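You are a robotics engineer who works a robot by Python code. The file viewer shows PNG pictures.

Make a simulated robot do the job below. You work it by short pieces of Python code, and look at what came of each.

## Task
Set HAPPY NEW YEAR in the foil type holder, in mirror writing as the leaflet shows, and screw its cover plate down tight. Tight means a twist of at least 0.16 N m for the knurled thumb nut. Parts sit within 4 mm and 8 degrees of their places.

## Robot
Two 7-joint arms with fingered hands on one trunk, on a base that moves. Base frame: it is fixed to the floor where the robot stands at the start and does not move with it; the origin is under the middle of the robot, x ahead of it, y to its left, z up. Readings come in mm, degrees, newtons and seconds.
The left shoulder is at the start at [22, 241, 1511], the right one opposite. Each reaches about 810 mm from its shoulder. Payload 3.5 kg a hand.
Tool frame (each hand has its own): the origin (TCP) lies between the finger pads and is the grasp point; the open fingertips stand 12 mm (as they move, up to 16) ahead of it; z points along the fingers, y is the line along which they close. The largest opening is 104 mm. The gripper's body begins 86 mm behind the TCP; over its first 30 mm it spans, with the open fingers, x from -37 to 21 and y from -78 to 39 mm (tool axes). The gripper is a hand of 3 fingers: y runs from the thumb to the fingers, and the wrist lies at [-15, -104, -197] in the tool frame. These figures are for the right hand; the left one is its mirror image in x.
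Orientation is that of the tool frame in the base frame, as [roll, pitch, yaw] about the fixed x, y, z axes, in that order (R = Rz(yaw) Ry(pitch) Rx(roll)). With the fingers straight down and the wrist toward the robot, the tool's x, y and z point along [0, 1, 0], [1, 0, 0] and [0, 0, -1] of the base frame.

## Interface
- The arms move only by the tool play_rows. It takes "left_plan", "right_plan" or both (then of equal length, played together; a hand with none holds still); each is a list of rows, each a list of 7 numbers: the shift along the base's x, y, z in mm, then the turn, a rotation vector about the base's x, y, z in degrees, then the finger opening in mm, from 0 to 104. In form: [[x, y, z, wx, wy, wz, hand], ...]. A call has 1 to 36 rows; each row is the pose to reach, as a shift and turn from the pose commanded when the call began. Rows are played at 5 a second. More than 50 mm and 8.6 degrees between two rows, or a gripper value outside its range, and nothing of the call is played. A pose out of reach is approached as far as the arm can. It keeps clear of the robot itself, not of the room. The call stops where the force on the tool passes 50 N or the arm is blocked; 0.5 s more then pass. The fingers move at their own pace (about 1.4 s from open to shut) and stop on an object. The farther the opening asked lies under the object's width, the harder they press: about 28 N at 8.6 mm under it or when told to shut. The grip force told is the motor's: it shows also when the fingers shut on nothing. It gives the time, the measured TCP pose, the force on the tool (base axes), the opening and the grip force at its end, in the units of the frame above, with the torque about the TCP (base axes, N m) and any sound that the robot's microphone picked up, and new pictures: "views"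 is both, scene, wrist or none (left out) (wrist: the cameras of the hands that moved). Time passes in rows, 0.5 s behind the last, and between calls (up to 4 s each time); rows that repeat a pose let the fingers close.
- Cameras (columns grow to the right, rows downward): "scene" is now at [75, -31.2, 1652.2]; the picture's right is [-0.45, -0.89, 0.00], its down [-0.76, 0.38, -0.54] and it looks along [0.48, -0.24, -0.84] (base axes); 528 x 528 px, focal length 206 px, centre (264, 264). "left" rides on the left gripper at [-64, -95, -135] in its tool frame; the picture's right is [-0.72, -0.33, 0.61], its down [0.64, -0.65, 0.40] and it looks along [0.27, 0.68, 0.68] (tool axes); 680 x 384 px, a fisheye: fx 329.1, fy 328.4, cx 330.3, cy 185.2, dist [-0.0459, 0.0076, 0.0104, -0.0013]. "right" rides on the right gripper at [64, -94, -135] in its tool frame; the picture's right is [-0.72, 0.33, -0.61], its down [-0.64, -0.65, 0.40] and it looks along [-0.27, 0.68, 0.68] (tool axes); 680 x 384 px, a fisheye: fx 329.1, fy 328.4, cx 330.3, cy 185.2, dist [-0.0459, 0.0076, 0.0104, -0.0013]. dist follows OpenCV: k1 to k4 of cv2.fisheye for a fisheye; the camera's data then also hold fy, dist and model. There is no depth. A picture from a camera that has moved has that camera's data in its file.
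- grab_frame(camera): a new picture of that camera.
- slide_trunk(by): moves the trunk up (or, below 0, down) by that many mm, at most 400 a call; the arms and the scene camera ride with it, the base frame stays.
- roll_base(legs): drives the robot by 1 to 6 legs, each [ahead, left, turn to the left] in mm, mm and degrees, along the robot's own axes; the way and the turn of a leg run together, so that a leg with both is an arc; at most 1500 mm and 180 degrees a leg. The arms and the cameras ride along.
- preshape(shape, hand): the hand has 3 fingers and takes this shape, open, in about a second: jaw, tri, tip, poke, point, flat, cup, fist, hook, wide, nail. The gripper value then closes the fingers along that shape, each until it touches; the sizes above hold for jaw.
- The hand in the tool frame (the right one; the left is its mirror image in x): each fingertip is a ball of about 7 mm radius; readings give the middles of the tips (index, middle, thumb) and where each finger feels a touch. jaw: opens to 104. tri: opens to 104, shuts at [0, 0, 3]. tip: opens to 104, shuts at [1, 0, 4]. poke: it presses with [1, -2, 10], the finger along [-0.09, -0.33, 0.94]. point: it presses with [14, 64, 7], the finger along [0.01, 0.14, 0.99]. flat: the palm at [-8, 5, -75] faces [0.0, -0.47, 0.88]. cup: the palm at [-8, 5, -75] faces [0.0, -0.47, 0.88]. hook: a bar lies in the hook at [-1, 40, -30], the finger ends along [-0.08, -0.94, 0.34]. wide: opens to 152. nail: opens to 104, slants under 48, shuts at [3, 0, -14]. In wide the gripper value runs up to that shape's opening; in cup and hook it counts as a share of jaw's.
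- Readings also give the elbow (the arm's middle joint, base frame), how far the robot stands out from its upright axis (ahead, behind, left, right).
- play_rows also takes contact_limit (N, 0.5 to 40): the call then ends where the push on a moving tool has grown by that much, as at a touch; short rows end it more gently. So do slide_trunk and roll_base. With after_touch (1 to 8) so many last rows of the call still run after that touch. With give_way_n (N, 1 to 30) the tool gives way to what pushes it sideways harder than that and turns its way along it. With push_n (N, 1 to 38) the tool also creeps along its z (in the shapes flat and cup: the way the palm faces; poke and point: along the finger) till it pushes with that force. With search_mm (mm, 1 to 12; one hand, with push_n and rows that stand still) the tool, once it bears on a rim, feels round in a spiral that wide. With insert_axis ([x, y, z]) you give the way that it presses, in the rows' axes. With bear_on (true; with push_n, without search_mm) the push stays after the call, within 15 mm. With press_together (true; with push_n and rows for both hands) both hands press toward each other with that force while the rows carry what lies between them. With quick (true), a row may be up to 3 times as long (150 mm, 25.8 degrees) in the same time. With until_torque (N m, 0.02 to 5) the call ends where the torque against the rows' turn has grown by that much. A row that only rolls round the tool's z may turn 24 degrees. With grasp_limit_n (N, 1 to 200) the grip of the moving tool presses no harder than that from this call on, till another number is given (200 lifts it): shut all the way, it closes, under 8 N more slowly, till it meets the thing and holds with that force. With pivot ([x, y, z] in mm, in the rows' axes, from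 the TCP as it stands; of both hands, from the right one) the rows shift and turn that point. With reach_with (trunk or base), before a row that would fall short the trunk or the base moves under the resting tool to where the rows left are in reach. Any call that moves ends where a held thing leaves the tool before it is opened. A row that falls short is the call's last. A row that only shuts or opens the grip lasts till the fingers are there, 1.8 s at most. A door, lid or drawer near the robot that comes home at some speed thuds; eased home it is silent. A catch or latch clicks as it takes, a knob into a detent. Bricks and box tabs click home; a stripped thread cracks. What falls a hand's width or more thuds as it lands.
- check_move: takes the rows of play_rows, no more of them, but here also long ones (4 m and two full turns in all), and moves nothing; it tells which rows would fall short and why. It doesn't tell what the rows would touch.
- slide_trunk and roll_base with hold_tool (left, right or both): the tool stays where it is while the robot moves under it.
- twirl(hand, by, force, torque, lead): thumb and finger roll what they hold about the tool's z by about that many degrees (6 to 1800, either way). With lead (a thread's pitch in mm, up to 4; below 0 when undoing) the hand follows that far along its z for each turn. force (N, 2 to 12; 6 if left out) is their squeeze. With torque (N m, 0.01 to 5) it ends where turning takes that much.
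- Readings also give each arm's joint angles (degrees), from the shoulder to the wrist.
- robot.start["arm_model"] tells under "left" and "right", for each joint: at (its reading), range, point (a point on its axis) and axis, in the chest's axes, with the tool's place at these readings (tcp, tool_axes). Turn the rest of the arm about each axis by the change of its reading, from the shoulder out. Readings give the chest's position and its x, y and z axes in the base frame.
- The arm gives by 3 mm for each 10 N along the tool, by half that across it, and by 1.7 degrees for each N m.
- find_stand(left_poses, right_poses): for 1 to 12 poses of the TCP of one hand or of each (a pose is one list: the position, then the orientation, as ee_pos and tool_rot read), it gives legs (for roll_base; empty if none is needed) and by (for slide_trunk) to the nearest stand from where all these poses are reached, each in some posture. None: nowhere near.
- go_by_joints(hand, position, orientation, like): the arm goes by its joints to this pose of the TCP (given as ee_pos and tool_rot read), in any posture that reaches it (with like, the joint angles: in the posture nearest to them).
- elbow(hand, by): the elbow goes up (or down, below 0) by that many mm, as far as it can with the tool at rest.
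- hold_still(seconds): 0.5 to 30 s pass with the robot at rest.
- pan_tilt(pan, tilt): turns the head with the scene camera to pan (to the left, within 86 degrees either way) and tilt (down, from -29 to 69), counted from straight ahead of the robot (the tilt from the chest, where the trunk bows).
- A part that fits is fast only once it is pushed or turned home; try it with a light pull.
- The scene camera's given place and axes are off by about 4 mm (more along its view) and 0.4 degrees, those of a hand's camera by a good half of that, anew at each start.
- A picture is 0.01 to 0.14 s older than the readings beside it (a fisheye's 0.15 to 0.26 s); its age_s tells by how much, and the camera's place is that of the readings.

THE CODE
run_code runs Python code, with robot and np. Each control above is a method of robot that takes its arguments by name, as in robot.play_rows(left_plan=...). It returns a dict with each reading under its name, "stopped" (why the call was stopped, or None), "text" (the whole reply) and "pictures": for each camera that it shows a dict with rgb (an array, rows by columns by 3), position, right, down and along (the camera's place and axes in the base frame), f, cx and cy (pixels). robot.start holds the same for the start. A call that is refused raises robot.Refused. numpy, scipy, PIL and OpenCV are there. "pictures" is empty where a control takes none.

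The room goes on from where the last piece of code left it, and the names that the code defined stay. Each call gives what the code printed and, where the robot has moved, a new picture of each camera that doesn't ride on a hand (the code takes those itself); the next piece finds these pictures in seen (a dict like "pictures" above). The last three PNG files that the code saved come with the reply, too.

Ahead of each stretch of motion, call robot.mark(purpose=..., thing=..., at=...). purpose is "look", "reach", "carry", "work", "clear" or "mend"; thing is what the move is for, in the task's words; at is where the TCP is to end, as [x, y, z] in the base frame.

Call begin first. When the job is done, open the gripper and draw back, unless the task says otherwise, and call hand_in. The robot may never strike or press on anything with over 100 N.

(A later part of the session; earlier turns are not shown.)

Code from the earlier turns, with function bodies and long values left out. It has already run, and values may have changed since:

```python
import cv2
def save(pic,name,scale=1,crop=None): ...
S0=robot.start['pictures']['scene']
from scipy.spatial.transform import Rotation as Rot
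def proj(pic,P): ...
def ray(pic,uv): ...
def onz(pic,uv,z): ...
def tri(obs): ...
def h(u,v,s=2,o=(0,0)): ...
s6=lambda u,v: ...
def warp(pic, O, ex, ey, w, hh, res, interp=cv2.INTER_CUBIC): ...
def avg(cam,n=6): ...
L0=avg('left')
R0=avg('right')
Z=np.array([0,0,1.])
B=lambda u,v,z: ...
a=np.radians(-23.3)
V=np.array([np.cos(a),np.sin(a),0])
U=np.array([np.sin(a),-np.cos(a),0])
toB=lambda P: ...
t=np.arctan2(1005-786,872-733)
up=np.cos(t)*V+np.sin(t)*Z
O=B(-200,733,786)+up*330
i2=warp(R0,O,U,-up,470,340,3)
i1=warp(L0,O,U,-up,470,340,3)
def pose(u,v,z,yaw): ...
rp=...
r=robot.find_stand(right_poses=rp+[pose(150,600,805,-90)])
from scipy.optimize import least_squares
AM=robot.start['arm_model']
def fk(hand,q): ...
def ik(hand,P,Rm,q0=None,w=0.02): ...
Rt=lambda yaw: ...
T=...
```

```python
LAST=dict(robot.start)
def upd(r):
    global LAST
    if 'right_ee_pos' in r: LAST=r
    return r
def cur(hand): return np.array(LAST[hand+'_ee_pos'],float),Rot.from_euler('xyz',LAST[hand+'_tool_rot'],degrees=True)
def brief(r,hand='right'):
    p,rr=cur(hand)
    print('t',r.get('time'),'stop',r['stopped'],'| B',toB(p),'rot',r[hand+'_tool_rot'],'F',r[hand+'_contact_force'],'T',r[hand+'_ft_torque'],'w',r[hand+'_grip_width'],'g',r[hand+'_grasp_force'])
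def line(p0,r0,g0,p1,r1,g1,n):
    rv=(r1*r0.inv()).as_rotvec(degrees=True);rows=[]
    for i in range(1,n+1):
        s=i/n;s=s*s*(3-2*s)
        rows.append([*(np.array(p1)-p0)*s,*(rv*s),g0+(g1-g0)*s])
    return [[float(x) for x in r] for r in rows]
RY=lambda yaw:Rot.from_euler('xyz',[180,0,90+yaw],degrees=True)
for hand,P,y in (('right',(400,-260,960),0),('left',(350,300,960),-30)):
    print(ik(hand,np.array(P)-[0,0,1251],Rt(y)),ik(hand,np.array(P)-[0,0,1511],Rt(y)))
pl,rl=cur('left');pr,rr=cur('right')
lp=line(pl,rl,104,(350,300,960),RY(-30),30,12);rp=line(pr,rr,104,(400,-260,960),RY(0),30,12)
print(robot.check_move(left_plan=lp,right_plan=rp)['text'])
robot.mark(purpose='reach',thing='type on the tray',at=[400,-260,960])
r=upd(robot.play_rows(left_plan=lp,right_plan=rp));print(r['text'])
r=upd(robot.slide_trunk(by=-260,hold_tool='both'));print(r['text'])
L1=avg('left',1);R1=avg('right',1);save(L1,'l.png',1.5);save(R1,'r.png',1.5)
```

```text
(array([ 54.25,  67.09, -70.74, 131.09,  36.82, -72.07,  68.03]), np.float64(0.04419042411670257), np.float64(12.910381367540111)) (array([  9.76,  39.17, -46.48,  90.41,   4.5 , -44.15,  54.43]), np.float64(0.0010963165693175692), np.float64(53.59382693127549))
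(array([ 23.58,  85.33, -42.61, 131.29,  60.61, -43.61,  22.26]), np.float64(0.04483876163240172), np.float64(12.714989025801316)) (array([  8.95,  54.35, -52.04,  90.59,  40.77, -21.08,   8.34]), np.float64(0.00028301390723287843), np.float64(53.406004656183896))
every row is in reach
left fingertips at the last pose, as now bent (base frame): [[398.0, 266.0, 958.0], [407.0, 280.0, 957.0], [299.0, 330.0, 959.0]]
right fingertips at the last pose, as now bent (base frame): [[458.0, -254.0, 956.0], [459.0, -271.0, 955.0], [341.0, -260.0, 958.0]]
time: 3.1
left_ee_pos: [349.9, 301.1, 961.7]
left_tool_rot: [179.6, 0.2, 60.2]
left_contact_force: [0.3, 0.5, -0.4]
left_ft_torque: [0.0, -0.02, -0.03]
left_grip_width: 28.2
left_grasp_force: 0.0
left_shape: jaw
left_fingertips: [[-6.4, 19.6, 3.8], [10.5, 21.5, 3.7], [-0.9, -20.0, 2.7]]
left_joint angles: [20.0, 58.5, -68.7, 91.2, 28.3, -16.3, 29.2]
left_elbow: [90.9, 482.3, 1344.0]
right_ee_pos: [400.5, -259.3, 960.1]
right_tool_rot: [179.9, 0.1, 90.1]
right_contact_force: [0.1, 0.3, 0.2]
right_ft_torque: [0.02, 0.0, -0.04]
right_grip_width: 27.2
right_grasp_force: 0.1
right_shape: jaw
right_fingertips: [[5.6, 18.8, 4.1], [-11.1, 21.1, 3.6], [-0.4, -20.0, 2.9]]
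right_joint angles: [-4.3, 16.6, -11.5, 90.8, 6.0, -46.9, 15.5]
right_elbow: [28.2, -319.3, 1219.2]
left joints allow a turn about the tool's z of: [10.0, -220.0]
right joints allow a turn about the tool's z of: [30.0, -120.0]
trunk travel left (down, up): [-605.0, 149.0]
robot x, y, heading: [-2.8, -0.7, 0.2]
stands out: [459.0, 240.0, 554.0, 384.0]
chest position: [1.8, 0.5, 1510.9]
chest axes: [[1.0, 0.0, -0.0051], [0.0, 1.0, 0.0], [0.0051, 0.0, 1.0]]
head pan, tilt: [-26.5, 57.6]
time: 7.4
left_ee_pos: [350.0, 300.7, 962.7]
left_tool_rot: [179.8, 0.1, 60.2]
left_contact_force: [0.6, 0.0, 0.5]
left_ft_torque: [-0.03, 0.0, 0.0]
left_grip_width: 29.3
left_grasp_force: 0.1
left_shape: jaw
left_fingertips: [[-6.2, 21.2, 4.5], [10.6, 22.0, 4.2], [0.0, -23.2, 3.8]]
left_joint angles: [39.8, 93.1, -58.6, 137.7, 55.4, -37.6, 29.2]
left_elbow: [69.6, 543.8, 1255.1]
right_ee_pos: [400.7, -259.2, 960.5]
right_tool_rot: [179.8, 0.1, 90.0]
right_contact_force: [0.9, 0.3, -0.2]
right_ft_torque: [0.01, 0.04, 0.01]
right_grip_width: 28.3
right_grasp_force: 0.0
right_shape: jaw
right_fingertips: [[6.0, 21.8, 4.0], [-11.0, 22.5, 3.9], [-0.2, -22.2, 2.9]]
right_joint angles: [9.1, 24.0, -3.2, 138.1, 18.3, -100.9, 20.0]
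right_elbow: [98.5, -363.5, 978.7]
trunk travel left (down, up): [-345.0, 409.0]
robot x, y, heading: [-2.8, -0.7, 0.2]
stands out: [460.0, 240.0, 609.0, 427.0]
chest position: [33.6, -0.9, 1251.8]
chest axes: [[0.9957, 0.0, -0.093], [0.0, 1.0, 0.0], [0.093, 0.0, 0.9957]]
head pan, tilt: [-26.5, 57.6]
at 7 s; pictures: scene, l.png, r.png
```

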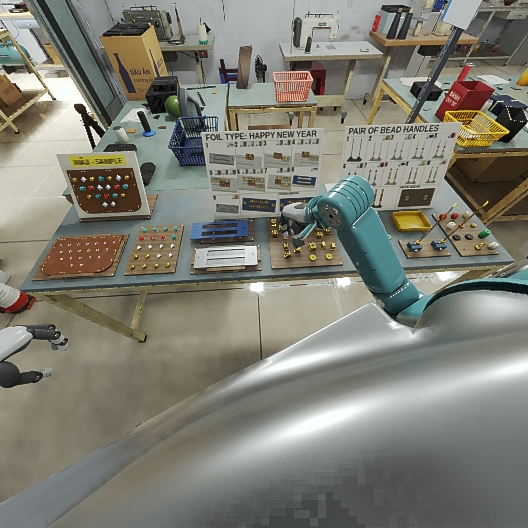

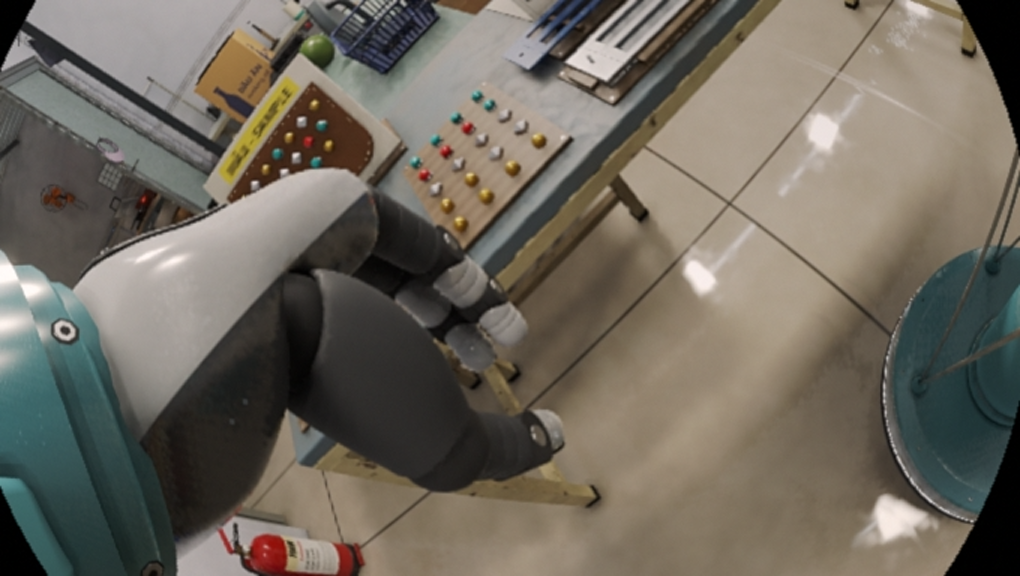

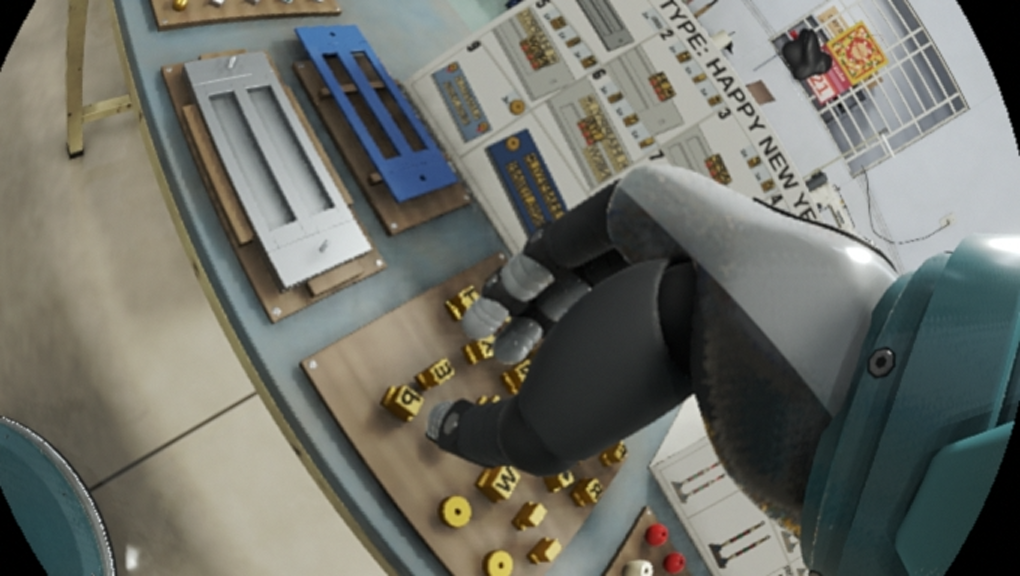

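```python
R1=avg('right');L1=avg('left')
x,y,hd=LAST['robot x, y, heading'];th=np.radians(-23.3-hd)
d=Rot.from_euler('z',-hd,degrees=True).apply(B(-130,135,0)-[x,y,0])[:2]
M=np.array([[np.sin(th)/th,-(1-np.cos(th))/th],[(1-np.cos(th))/th,np.sin(th)/th]])
al=np.linalg.solve(M,d);print(al,np.degrees(th))
robot.mark(purpose='reach',thing='type on the tray',at=B(130,535,960).tolist())
r=upd(robot.roll_base(legs=[[float(al[0]),float(al[1]),float(np.degrees(th))]]));print(r['text'])
L2=avg('left');R2=avg('right');save(L2,'l.png',2);save(R2,'r.png',2)
brief(r);brief(r,'left')
```

```text
[162.38 101.74] -23.5
time: 9.3
left_ee_pos: [618.1, 198.8, 961.5]
left_tool_rot: [-180.0, 0.1, 36.1]
left_contact_force: [0.4, -0.9, 0.0]
left_ft_torque: [0.01, 0.02, 0.0]
left_grip_width: 29.3
left_grasp_force: 0.0
left_shape: jaw
left_fingertips: [[-6.2, 21.2, 4.5], [10.6, 22.0, 4.2], [0.0, -23.2, 3.8]]
left_joint angles: [39.7, 93.0, -58.5, 137.6, 55.8, -37.7, 28.5]
left_elbow: [459.3, 534.3, 1253.9]
right_ee_pos: [438.4, -333.5, 958.9]
right_tool_rot: [180.0, 0.1, 66.2]
right_contact_force: [0.6, -0.1, 0.6]
right_ft_torque: [-0.02, 0.02, -0.02]
right_grip_width: 28.3
right_grasp_force: 0.0
right_shape: jaw
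right_fingertips: [[6.0, 21.8, 4.0], [-11.0, 22.5, 3.9], [-0.2, -22.2, 2.9]]
right_joint angles: [9.0, 24.0, -3.2, 138.0, 18.3, -100.8, 20.0]
right_elbow: [124.2, -303.6, 976.6]
trunk travel left (down, up): [-347.0, 407.0]
robot x, y, heading: [175.4, 68.2, -23.9]
stands out: [460.0, 240.0, 609.0, 427.0]
chest position: [207.7, 51.5, 1253.3]
chest axes: [[0.9107, -0.4024, -0.0934], [0.4041, 0.9147, -0.0002], [0.0856, -0.0375, 0.9956]]
head pan, tilt: [-26.5, 57.6]
t 9.3 stop None | B [132.89 534.56 958.9 ] rot [180.0, 0.1, 66.2] F [0.6, -0.1, 0.6] T [-0.02, 0.02, -0.02] w 28.3 g 0.0
t 9.3 stop None | B [-427.07  489.06  961.5 ] rot [-180.0, 0.1, 36.1] F [0.4, -0.9, 0.0] T [0.01, 0.02, 0.0] w 29.3 g 0.0
at 9 s; pictures: scene, l.png, r.png
```

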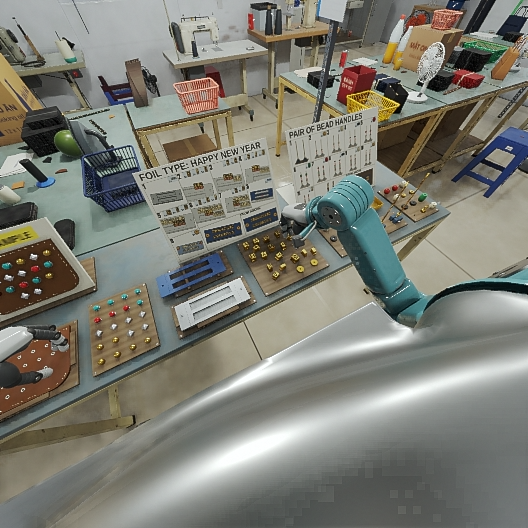

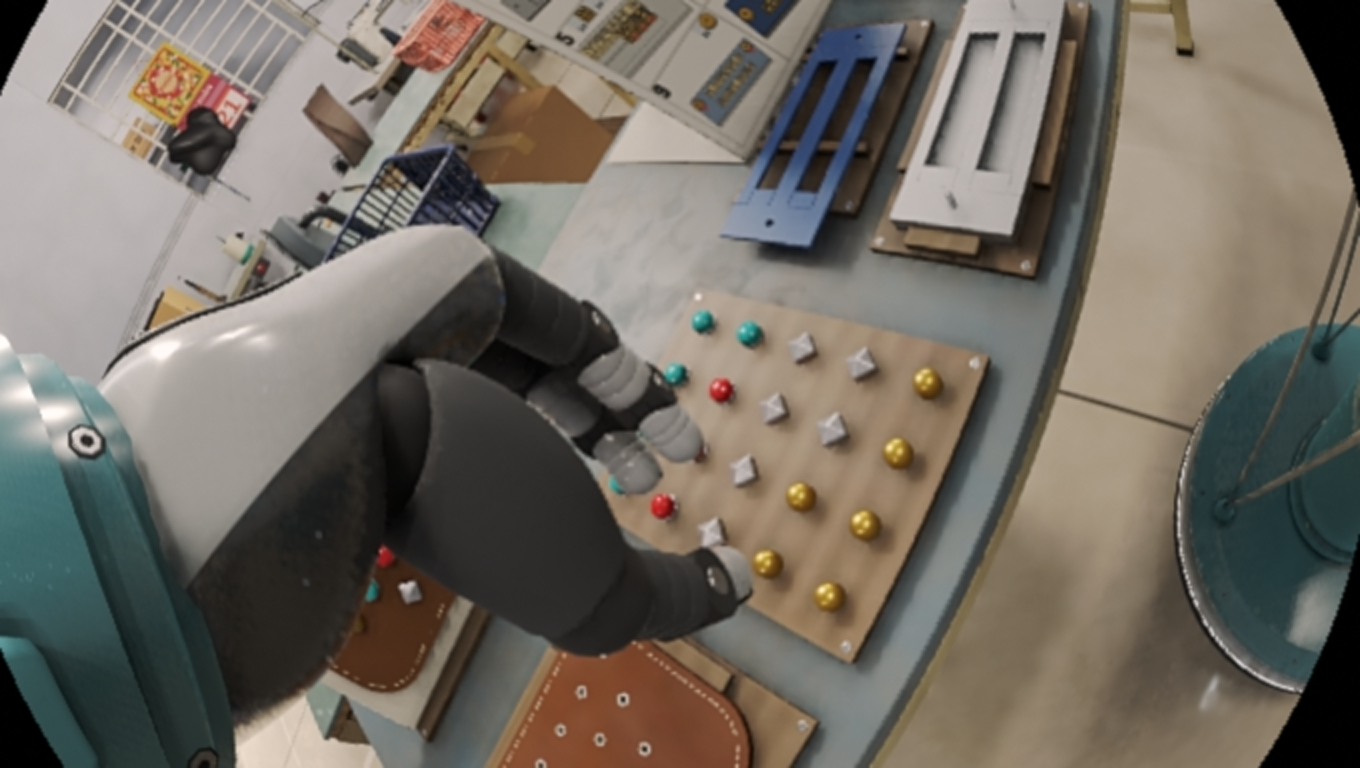

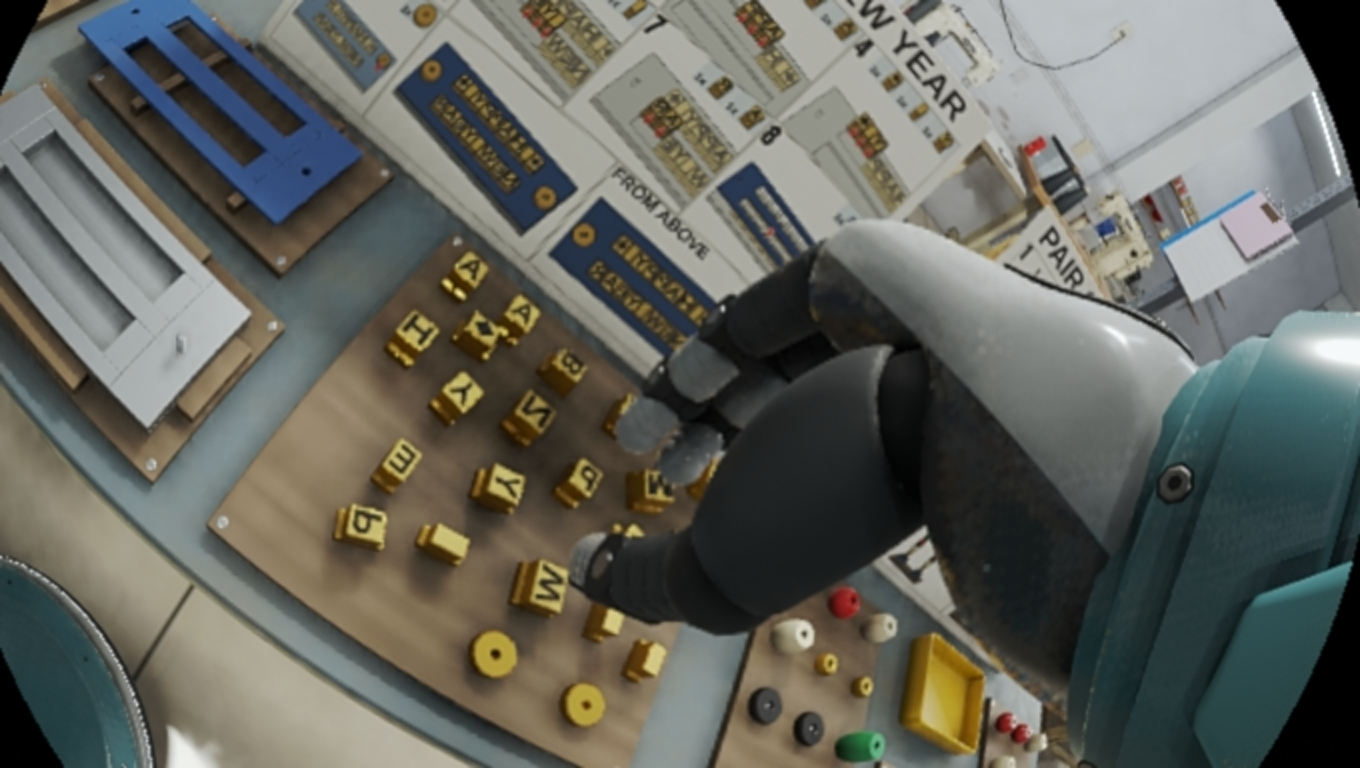

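```python
def sharp(im,s=2,k=1.0):
    f=im.astype(float);return np.clip(f+k*(f-cv2.GaussianBlur(f,(0,0),s)),0,255).astype(np.uint8)
O=B(-100,733,786)+up*290
save(sharp(warp(R2,O,U,-up,350,300,4),3),'a.png')
save(sharp(warp(R2,B(20,710,812),U,-V,270,230,5),3),'b.png')
O=B(-190,733,786)+up*290
save(sharp(warp(R1,O,U,-up,350,300,4),3),'c.png')
```

```text
at 9 s; pictures: a.png, b.png, c.png
```

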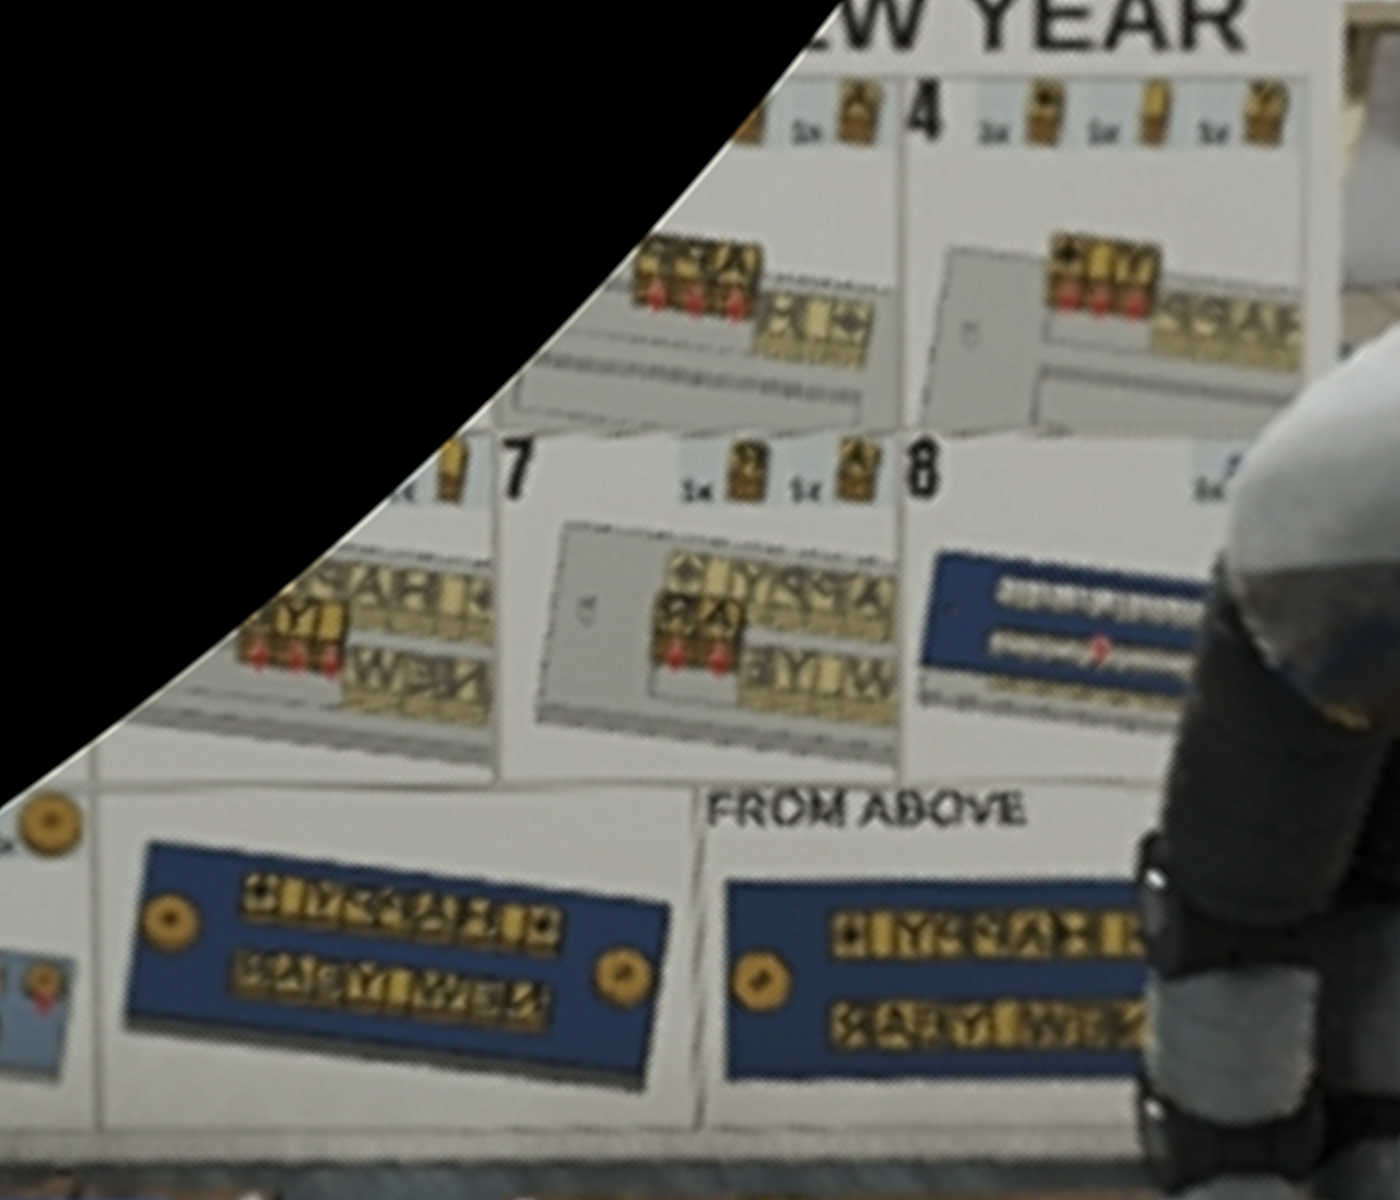

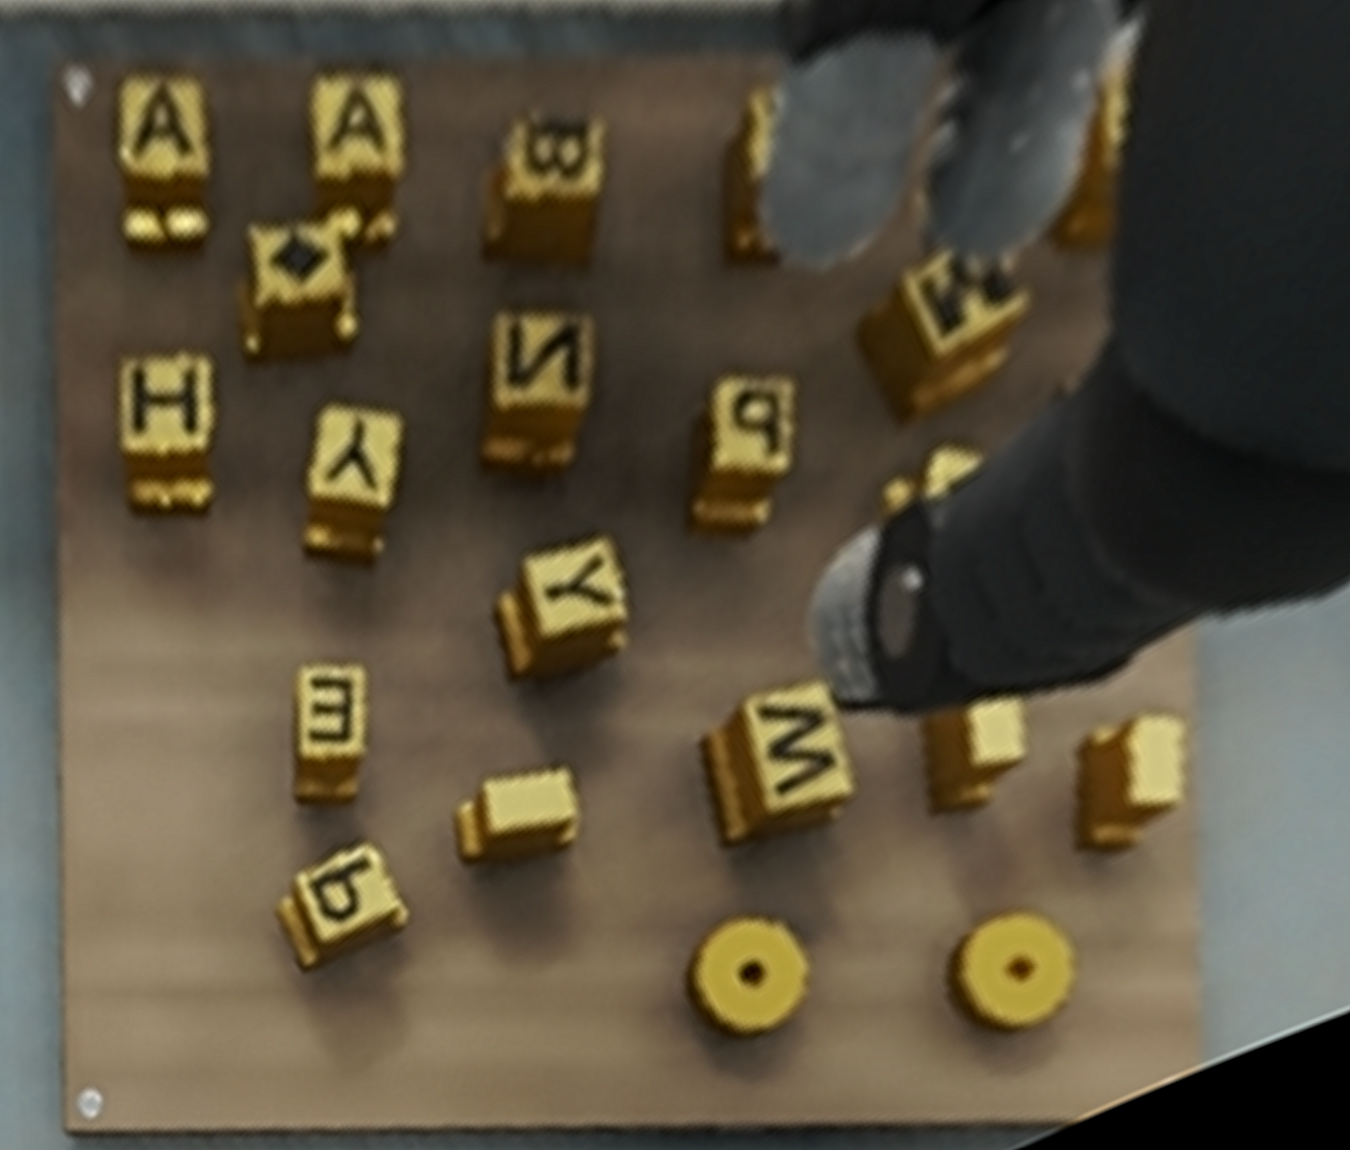

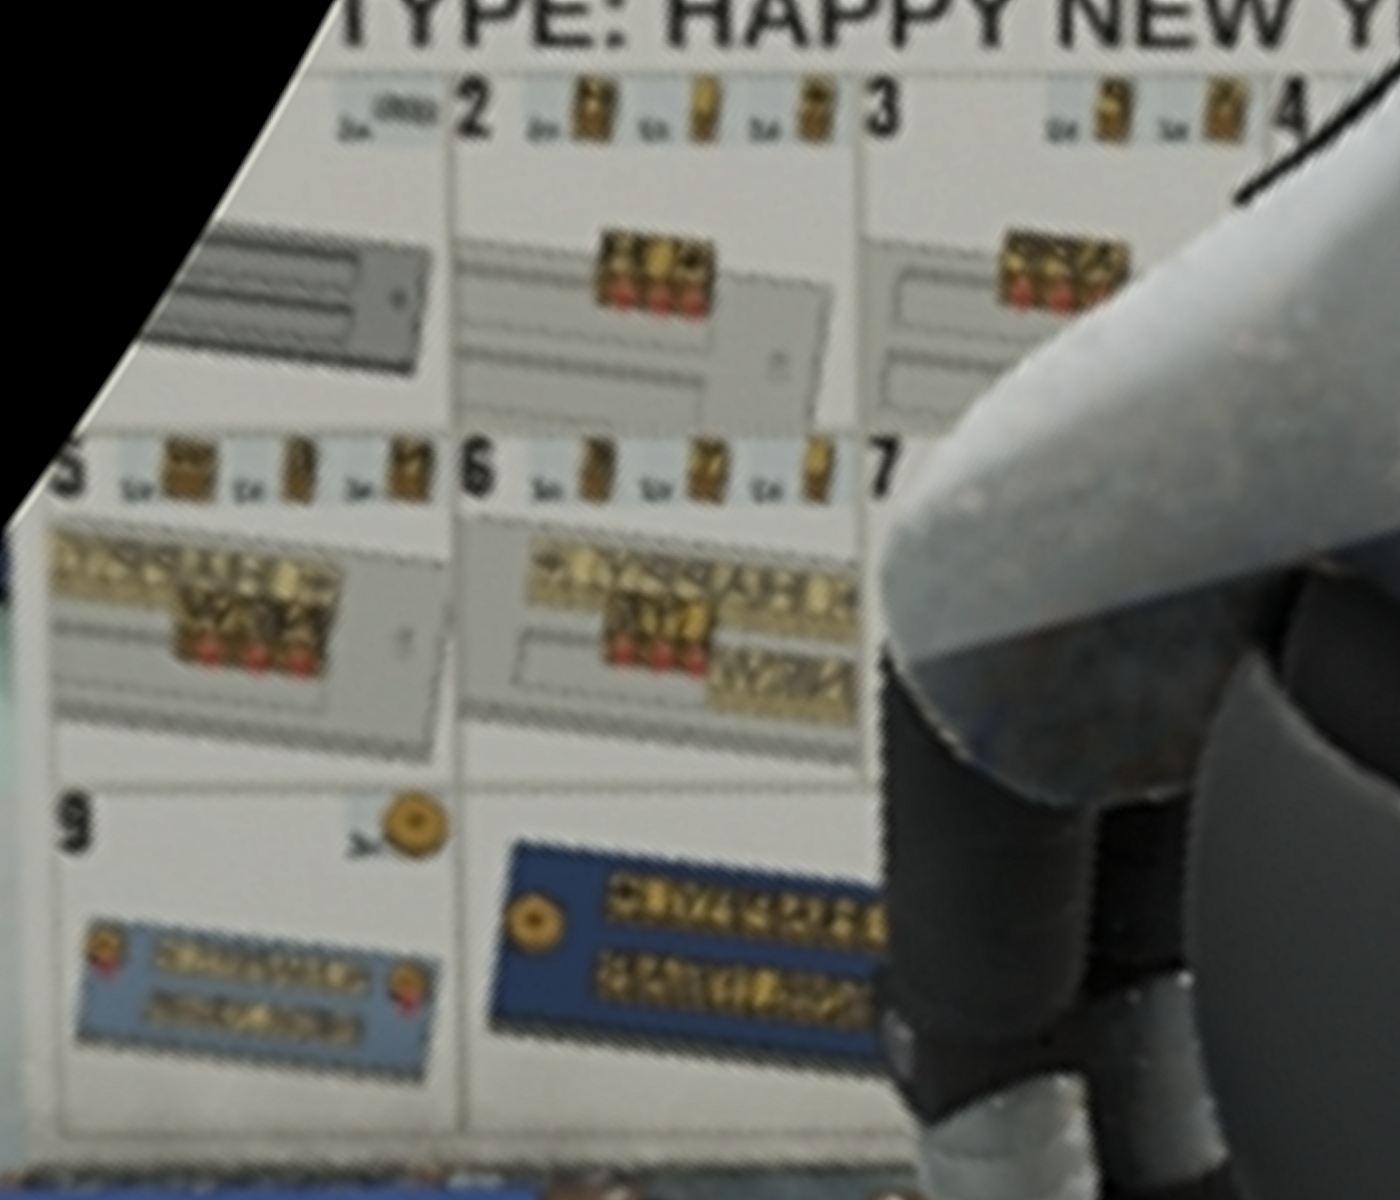

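```python
HD=-23.3
def RB(yaw,tilt=0): # yaw relative to the bench; tilt about the tool's y
    return Rot.from_euler('xyz',[180,0,90+HD+yaw],degrees=True)*Rot.from_euler('y',tilt,degrees=True)
def chk(hand,poses,g=30):
    p0,r0=cur(hand);rows=[]
    for (u,v,z,y,*t) in poses:
        rows.append([float(x) for x in [*(B(u,v,z)-p0),*(RB(y,*t)*r0.inv()).as_rotvec(degrees=True),g]])
    try: return robot.check_move(**{hand+'_plan':rows})['text']
    except robot.Refused as e: return 'REF '+str(e)
def cik(hand,u,v,z,y,t=0,q0=None,dz=0):
    C=np.array(LAST['chest axes']).T;c=np.array(LAST['chest position'])+[0,0,dz]
    return ik(hand,C.T@(B(u,v,z)-c),C.T@RB(y,t).as_matrix(),q0)
print(np.array(LAST['chest axes']))
for (u,v) in [(91,619),(135,592),(-135,520),(-160,556)]:
    for sg in (1,-1):
        q=LAST['right_joint angles']
        for y in range(0,sg*181,sg*30):
            q,e,m=cik('right',u,v,810,y,0,q)
            print((u,v),y,q.round(),round(e),round(m))
            if e>20: break
print(chk('right',[(135,592,815,y) for y in (0,-15,-30,-45,-60,-75,-90)]))
print(chk('right',[(-135,520,815,y) for y in (0,30,60,90,120,150,165,178)]))
print(chk('right',[(91,619,815,y) for y in (0,30,60,90,120,150,165,175)]))
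```

```text
[[ 0.91 -0.4  -0.09]
 [ 0.4   0.91 -0.  ]
 [ 0.09 -0.04  1.  ]]
(91, 619) 0 [ 34.  43. -57. 103.  16. -62.  57.] 0 41
(91, 619) 30 [ 34.  46. -52.  97.  43. -46.  13.] 0 47
(91, 619) 60 [ 38.  43. -49.  84.  76. -51. -41.] 0 60
(91, 619) 90 [ 49.  37. -55.  67.  93. -68. -79.] 0 47
(91, 619) 120 [  61.   27.  -69.   46.  101.  -84. -111.] 0 31
(91, 619) 150 [  68.   10.  -76.   18.   95.  -98. -145.] 1 16
(91, 619) 180 [  70.    2.  -84.   13.   86. -102. -170.] 5 2
(91, 619) 0 [ 34.  43. -57. 103.  16. -62.  57.] 0 41
(91, 619) -30 [ 20.  19. -32. 100.  -9. -84.  62.] 0 31
(91, 619) -60 [ 21.   2. -22.  90. -29. -96.  75.] 0 19
(91, 619) -90 [  29.   -8.  -15.   74.  -38. -107.   97.] 0 8
(91, 619) -120 [  41.  -14.   -2.   54.  -40. -113.  122.] 0 2
(91, 619) -150 [  60.  -19.   44.   30.  -67. -106.  147.] 0 4
(91, 619) -180 [  71.  -14.   88.   21.  -90. -101.  172.] 6 0
(135, 592) 0 [ 28.  51. -53. 108.  18. -58.  57.] 0 36
(135, 592) 30 [ 28.  54. -48. 101.  47. -42.   9.] 0 43
(135, 592) 60 [ 31.  49. -43.  89.  80. -52. -46.] 0 55
(135, 592) 90 [ 44.  44. -53.  73.  96. -68. -82.] 0 47
(135, 592) 120 [  59.   36.  -69.   56.  103.  -83. -111.] 0 32
(135, 592) 150 [  67.   26.  -84.   42.  103.  -94. -138.] 0 21
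(135, 592) 180 [  71.   20.  -95.   41.   98.  -99. -160.] 0 12
(135, 592) 0 [ 28.  51. -53. 108.  18. -58.  57.] 0 36
(135, 592) -30 [ 12.  23. -24. 107.  -7. -82.  57.] 0 33
(135, 592) -60 [ 14.   3. -15.  99. -30. -94.  69.] 0 21
(135, 592) -90 [  22.   -7.   -8.   85.  -43. -105.   88.] 0 10
(135, 592) -120 [  33.  -14.    6.   69.  -50. -112.  111.] 0 3
(135, 592) -150 [  48.  -20.   34.   52.  -62. -112.  134.] 0 3
(135, 592) -180 [  73.  -19.   99.   40. -102.  -98.  158.] 0 4
(-135, 520) 0 [ 21.   7. -60. 103. -15. -86.  60.] 0 29
(-135, 520) 30 [ 34.  20. -71. 107.   8. -69.  46.] 0 37
(-135, 520) 60 [ 39.  24. -70. 102.  35. -55.   8.] 0 42
(-135, 520) 90 [ 47.  22. -71.  91.  66. -56. -35.] 0 45
(-135, 520) 120 [ 55.  15. -76.  75.  88. -67. -72.] 0 38
(-135, 520) 150 [  63.    4.  -85.   58.   98.  -81. -103.] 0 27
(-135, 520) 180 [  67.   -9.  -92.   40.   98.  -94. -131.] 0 14
(-135, 520) 0 [ 21.   7. -60. 103. -15. -86.  60.] 0 29
(-135, 520) -30 [ 16.  -7. -54.  93. -33. -99.  77.] 0 16
(-135, 520) -60 [  22.  -17.  -51.   77.  -34. -112.  102.] 0 3
(-135, 520) -90 [  26.  -23.  -42.   64.  -31. -115.  127.] 21 0
(-160, 556) 0 [ 38.   6. -73.  93.  -2. -85.  73.] 0 29
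(-160, 556) 30 [ 42.  15. -74.  97.  13. -66.  47.] 0 38
(-160, 556) 60 [ 45.  18. -72.  92.  39. -53.   6.] 0 41
(-160, 556) 90 [ 51.  15. -72.  79.  71. -55. -40.] 0 38
(-160, 556) 120 [ 59.   6. -76.  60.  91. -69. -79.] 0 29
(-160, 556) 150 [  65.  -10.  -81.   30.   97.  -86. -115.] 0 13
(-160, 556) 180 [  67.  -23.  -82.   12.   87.  -96. -145.] 14 0
(-160, 556) 0 [ 38.   6. -73.  93.  -2. -85.  73.] 0 29
(-160, 556) -30 [  34.   -6.  -67.   81.  -14. -101.   91.] 0 14
(-160, 556) -60 [  59.  -13.  -94.   62.   32. -107.  139.] 0 8
(-160, 556) -90 [  60.  -23.  -90.   39.   43. -107.  155.] 3 0
(-160, 556) -120 [  58.  -23.  -71.   32.   39. -110.  172.] 20 0
every row is in reach
right fingertips at the last pose, as now bent (base frame): [[487.0, -381.0, 812.0], [471.0, -375.0, 812.0], [499.0, -338.0, 813.0]]
every row is in reach
right fingertips at the last pose, as now bent (base frame): [[509.0, -79.0, 812.0], [515.0, -63.0, 812.0], [551.0, -92.0, 813.0]]
right hand would fall short: row 7, 8 (row 7: the arm is stretched; short by 1.0 mm and 7.0 degrees; the last pose is in reach with the trunk moved by -100.0 mm; with reach_with the robot looks for a place from which the rows are in reach)
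right fingertips at the last pose, as now bent (base frame): [[511.0, -324.0, 812.0], [518.0, -309.0, 812.0], [552.0, -340.0, 813.0]]
at 9 s; pictures: scene
```

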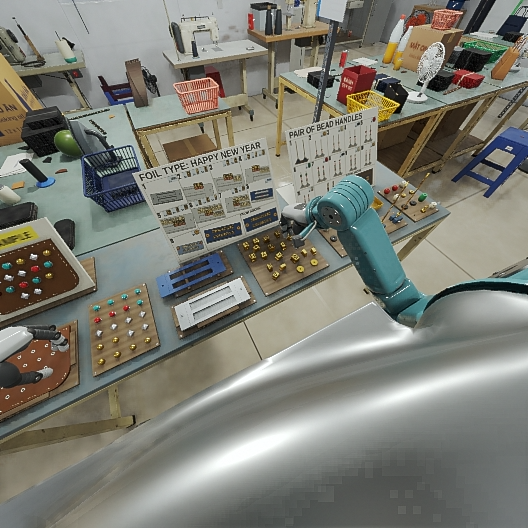

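```python
robot.mark(purpose='reach',thing='diamond type',at=B(80,657,810).tolist())
r=upd(robot.preshape(shape='tip',hand='right'));print(r['text'])
R3=avg('right');save(R3,'r.png',2)
save(sharp(warp(R3,B(20,710,812),U,-V,270,230,5),3),'b.png')
O=B(50,733,786)+up*110
save(sharp(warp(R3,O,U,-up,200,100,7),5),'a.png')
```

```text
time: 10.2
left_ee_pos: [618.2, 198.7, 961.8]
left_tool_rot: [179.9, 0.0, 36.1]
left_contact_force: [0.9, 0.0, 0.7]
left_ft_torque: [-0.04, 0.01, -0.04]
left_grip_width: 29.3
left_grasp_force: 0.0
left_shape: jaw
left_fingertips: [[-6.2, 21.2, 4.5], [10.6, 22.0, 4.2], [0.0, -23.2, 3.8]]
left_joint angles: [39.7, 93.0, -58.5, 137.5, 55.8, -37.7, 28.5]
left_elbow: [459.3, 534.3, 1253.9]
right_ee_pos: [438.2, -333.5, 959.1]
right_tool_rot: [180.0, 0.0, 66.2]
right_contact_force: [0.3, 0.6, -0.9]
right_ft_torque: [0.02, -0.01, 0.03]
right_grip_width: 97.4
right_grasp_force: 0.0
right_shape: tip
right_fingertips: [[-0.1, 57.7, 2.0], [-10.0, -4.3, -43.9], [0.1, -58.7, 2.2]]
right_joint angles: [9.0, 24.0, -3.2, 138.0, 18.3, -100.8, 20.0]
right_elbow: [124.2, -303.6, 976.6]
trunk travel left (down, up): [-347.0, 407.0]
robot x, y, heading: [175.8, 68.3, -24.0]
stands out: [468.0, 240.0, 609.0, 427.0]
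chest position: [207.5, 51.6, 1253.3]
chest axes: [[0.9106, -0.4028, -0.0929], [0.4045, 0.9145, 0.0], [0.085, -0.0376, 0.9957]]
head pan, tilt: [-26.5, 57.6]
at 14 s; pictures: scene, r.png, b.png, a.png
```

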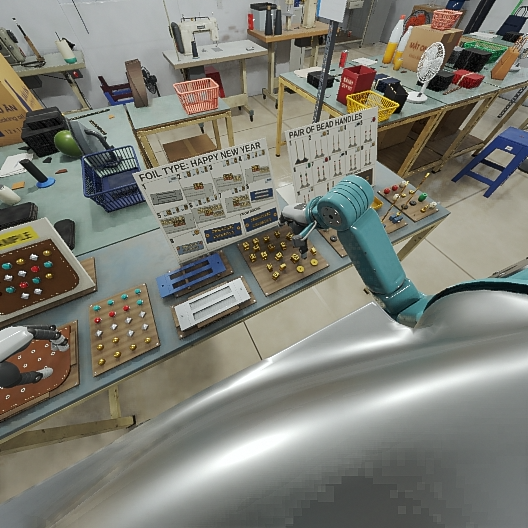

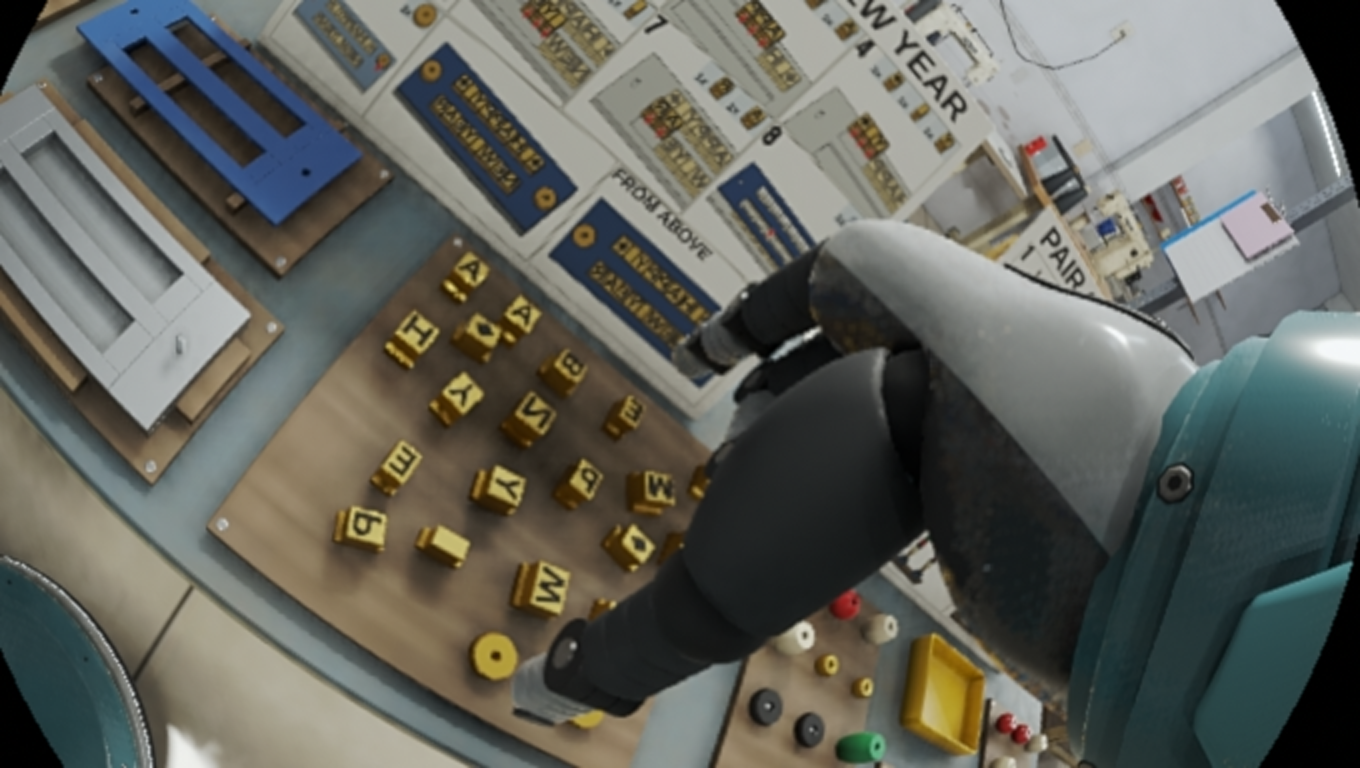

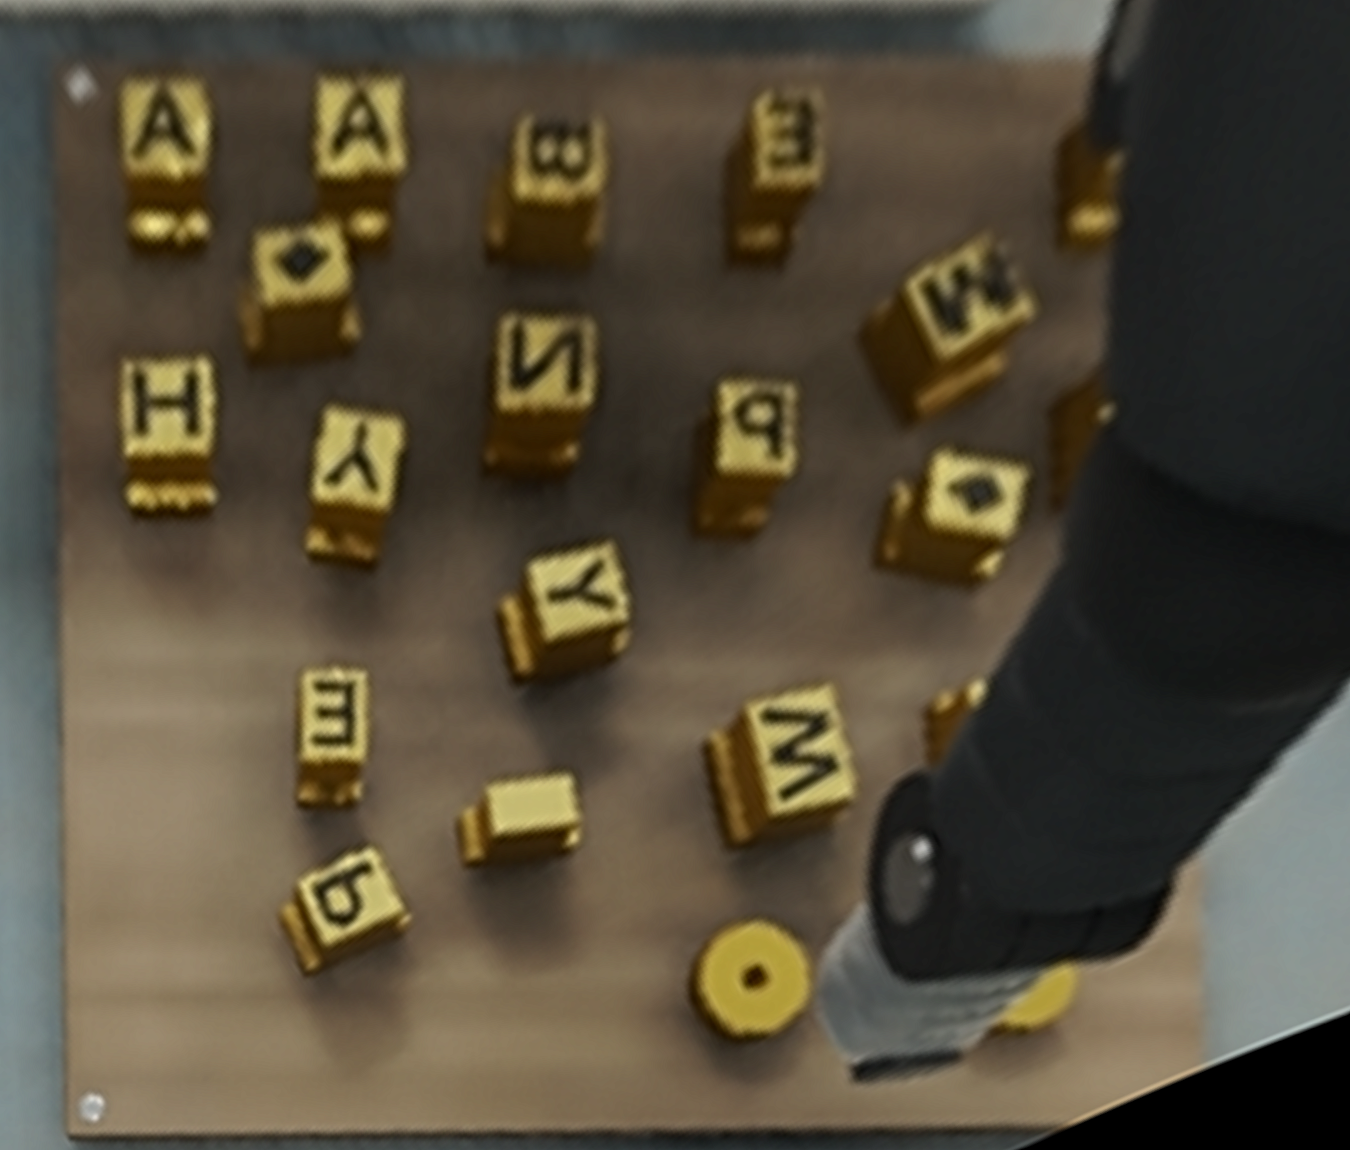

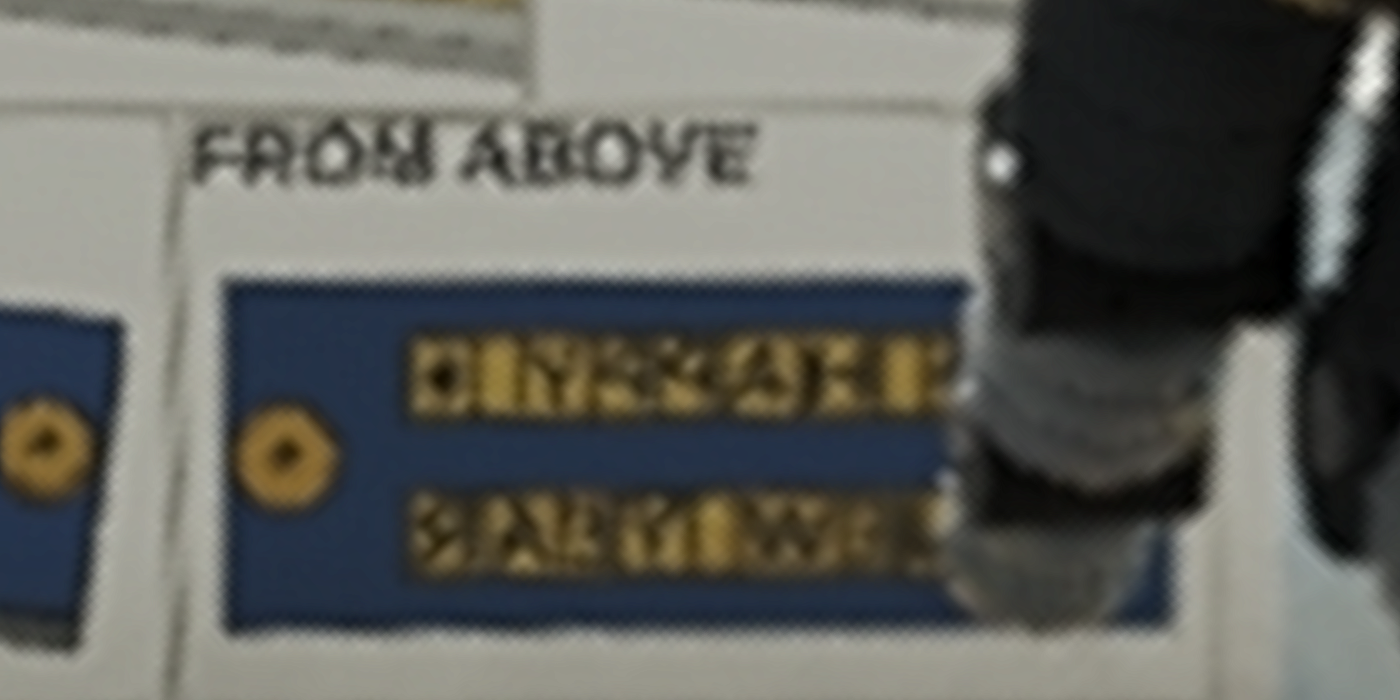

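```python
from scipy.ndimage import gaussian_filter1d
YAW={'right':0.,'left':-30.}; GR={'right':104.,'left':30.}
def yaw_now(hand):
    p,r=cur(hand);y=r.apply([0,1,0]);a=np.degrees(np.arctan2(-y@U,y@V))
    return a+360*np.round((YAW[hand]-a)/360)
def mkrows(hand,wps,v=36,w=7.5,blend=0.9,ease=2,nmin=1):
    # wps: (u,v,z,yaw,grip[,step mm per row]); flowing path through them
    p0,r0=cur(hand);y0=yaw_now(hand)
    K=[np.r_[toB(p0),y0,GR[hand]]];T=[0.]
    for wp in wps:
        k=np.array(wp[:5],float);st=wp[5] if len(wp)>5 else v
        T.append(T[-1]+max(np.linalg.norm(k[:3]-K[-1][:3])/st,abs(k[3]-K[-1][3])/w,1e-3));K.append(k)
    K=np.array(K);n=max(nmin,int(np.ceil(T[-1])));T=np.array(T)*n/T[-1]
    pad=ease/2;tt=np.arange(-10,n+10,.05)
    X=np.stack([np.interp(tt,T,K[:,i]) for i in range(5)],1)
    if ease>0:
        m=int(ease/.05)|1;X=np.stack([np.convolve(np.pad(X[:,i],m//2,mode='edge'),np.ones(m)/m,'valid') for i in range(5)],1)
    N=int(np.ceil(n+ease));ts=np.linspace(-pad,n+pad,N+1)[1:]
    X=np.stack([np.interp(ts,tt,X[:,i]) for i in range(5)],1);X[-1]=K[-1]
    e0=(r0*RB(y0).inv()).as_rotvec();rows=[]
    for i,k in enumerate(X):
        Rk=Rot.from_rotvec(e0*(1-(i+1)/N))*RB(k[3])
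        rows.append([float(x) for x in [*(B(*k[:3])-p0),*(Rk*r0.inv()).as_rotvec(degrees=True),np.clip(k[4],0,104)]])
    return rows
def go(wps,hand='right',v=36,w=7.5,ease=2,nmin=1,quiet=False,**kw):
    rows=mkrows(hand,wps,v,w,ease=ease,nmin=nmin)
    r=upd(robot.play_rows(**{hand+'_plan':rows},**kw))
    YAW[hand]=wps[-1][3];GR[hand]=wps[-1][4]
    if not quiet: print(len(rows),'rows',end=' ');brief(r,hand)
    return r
PICS=[]
def snap(hand='right',n=3):
    p=avg(hand,n);p['tcp'],p['rot']=cur(hand);p['hand']=hand;p['tips']=np.array(LAST[hand+'_fingertips']);PICS.append(p);return p
def attach(p,hand,pos,rot): p['tcp']=np.array(pos,float);p['rot']=Rot.from_euler('xyz',rot,degrees=True);p['hand']=hand
attach(R0,'right',[288.9,-373.6,1005.8],[179.9,.1,90.1]);attach(R1,'right',[400.7,-259.2,960.5],[179.8,.1,90]);attach(R2,'right',[438.4,-333.5,958.9],[180,.1,66.2]);attach(R3,'right',[438.2,-333.5,959.1],[180,0,66.2])
attach(L0,'left',[282.6,-21.2,1040.5],[180,0,90]);attach(L2,'left',[618.1,198.8,961.5],[-180,.1,36.1])
for p in (R0,R1,R2,R3): print(p['rot'].inv().apply(p['position']-p['tcp']),p['rot'].inv().apply(np.array([p['right'],p['down'],p['along']])).round(4).tolist())
r=go([(105,605,890,42,50)])
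R4=snap();save(R4,'r.png',2);print(r['right_joint angles'],r['right_fingertips'])
```

```text
[  63.53  -95.86 -133.88] [[-0.7203, 0.3267, -0.6119], [-0.6393, -0.6551, 0.4027], [-0.2693, 0.6812, 0.6808]]
[  62.37  -95.33 -134.04] [[-0.7192, 0.3273, -0.6129], [-0.6409, -0.6534, 0.4028], [-0.2686, 0.6824, 0.6797]]
[  63.24  -95.21 -134.71] [[-0.7195, 0.326, -0.6131], [-0.6406, -0.6525, 0.4048], [-0.2682, 0.6841, 0.6784]]
[  63.57  -95.25 -134.5 ] [[-0.7188, 0.3254, -0.6144], [-0.6409, -0.6525, 0.4042], [-0.2695, 0.6843, 0.6776]]
8 rows t 17.7 stop None | B [105.04 605.31 892.9 ] rot [-179.9, 0.1, 108.8] F [-0.8, -0.6, -0.7] T [0.01, -0.01, -0.03] w 48.6 g 0.0
[20.0, 29.7, -11.4, 106.8, 48.1, -78.6, -21.7] [[0.5, 28.7, 3.7], [-8.8, -3.8, -47.8], [0.2, -32.7, 2.7]]
at 18 s; pictures: scene, r.png
```

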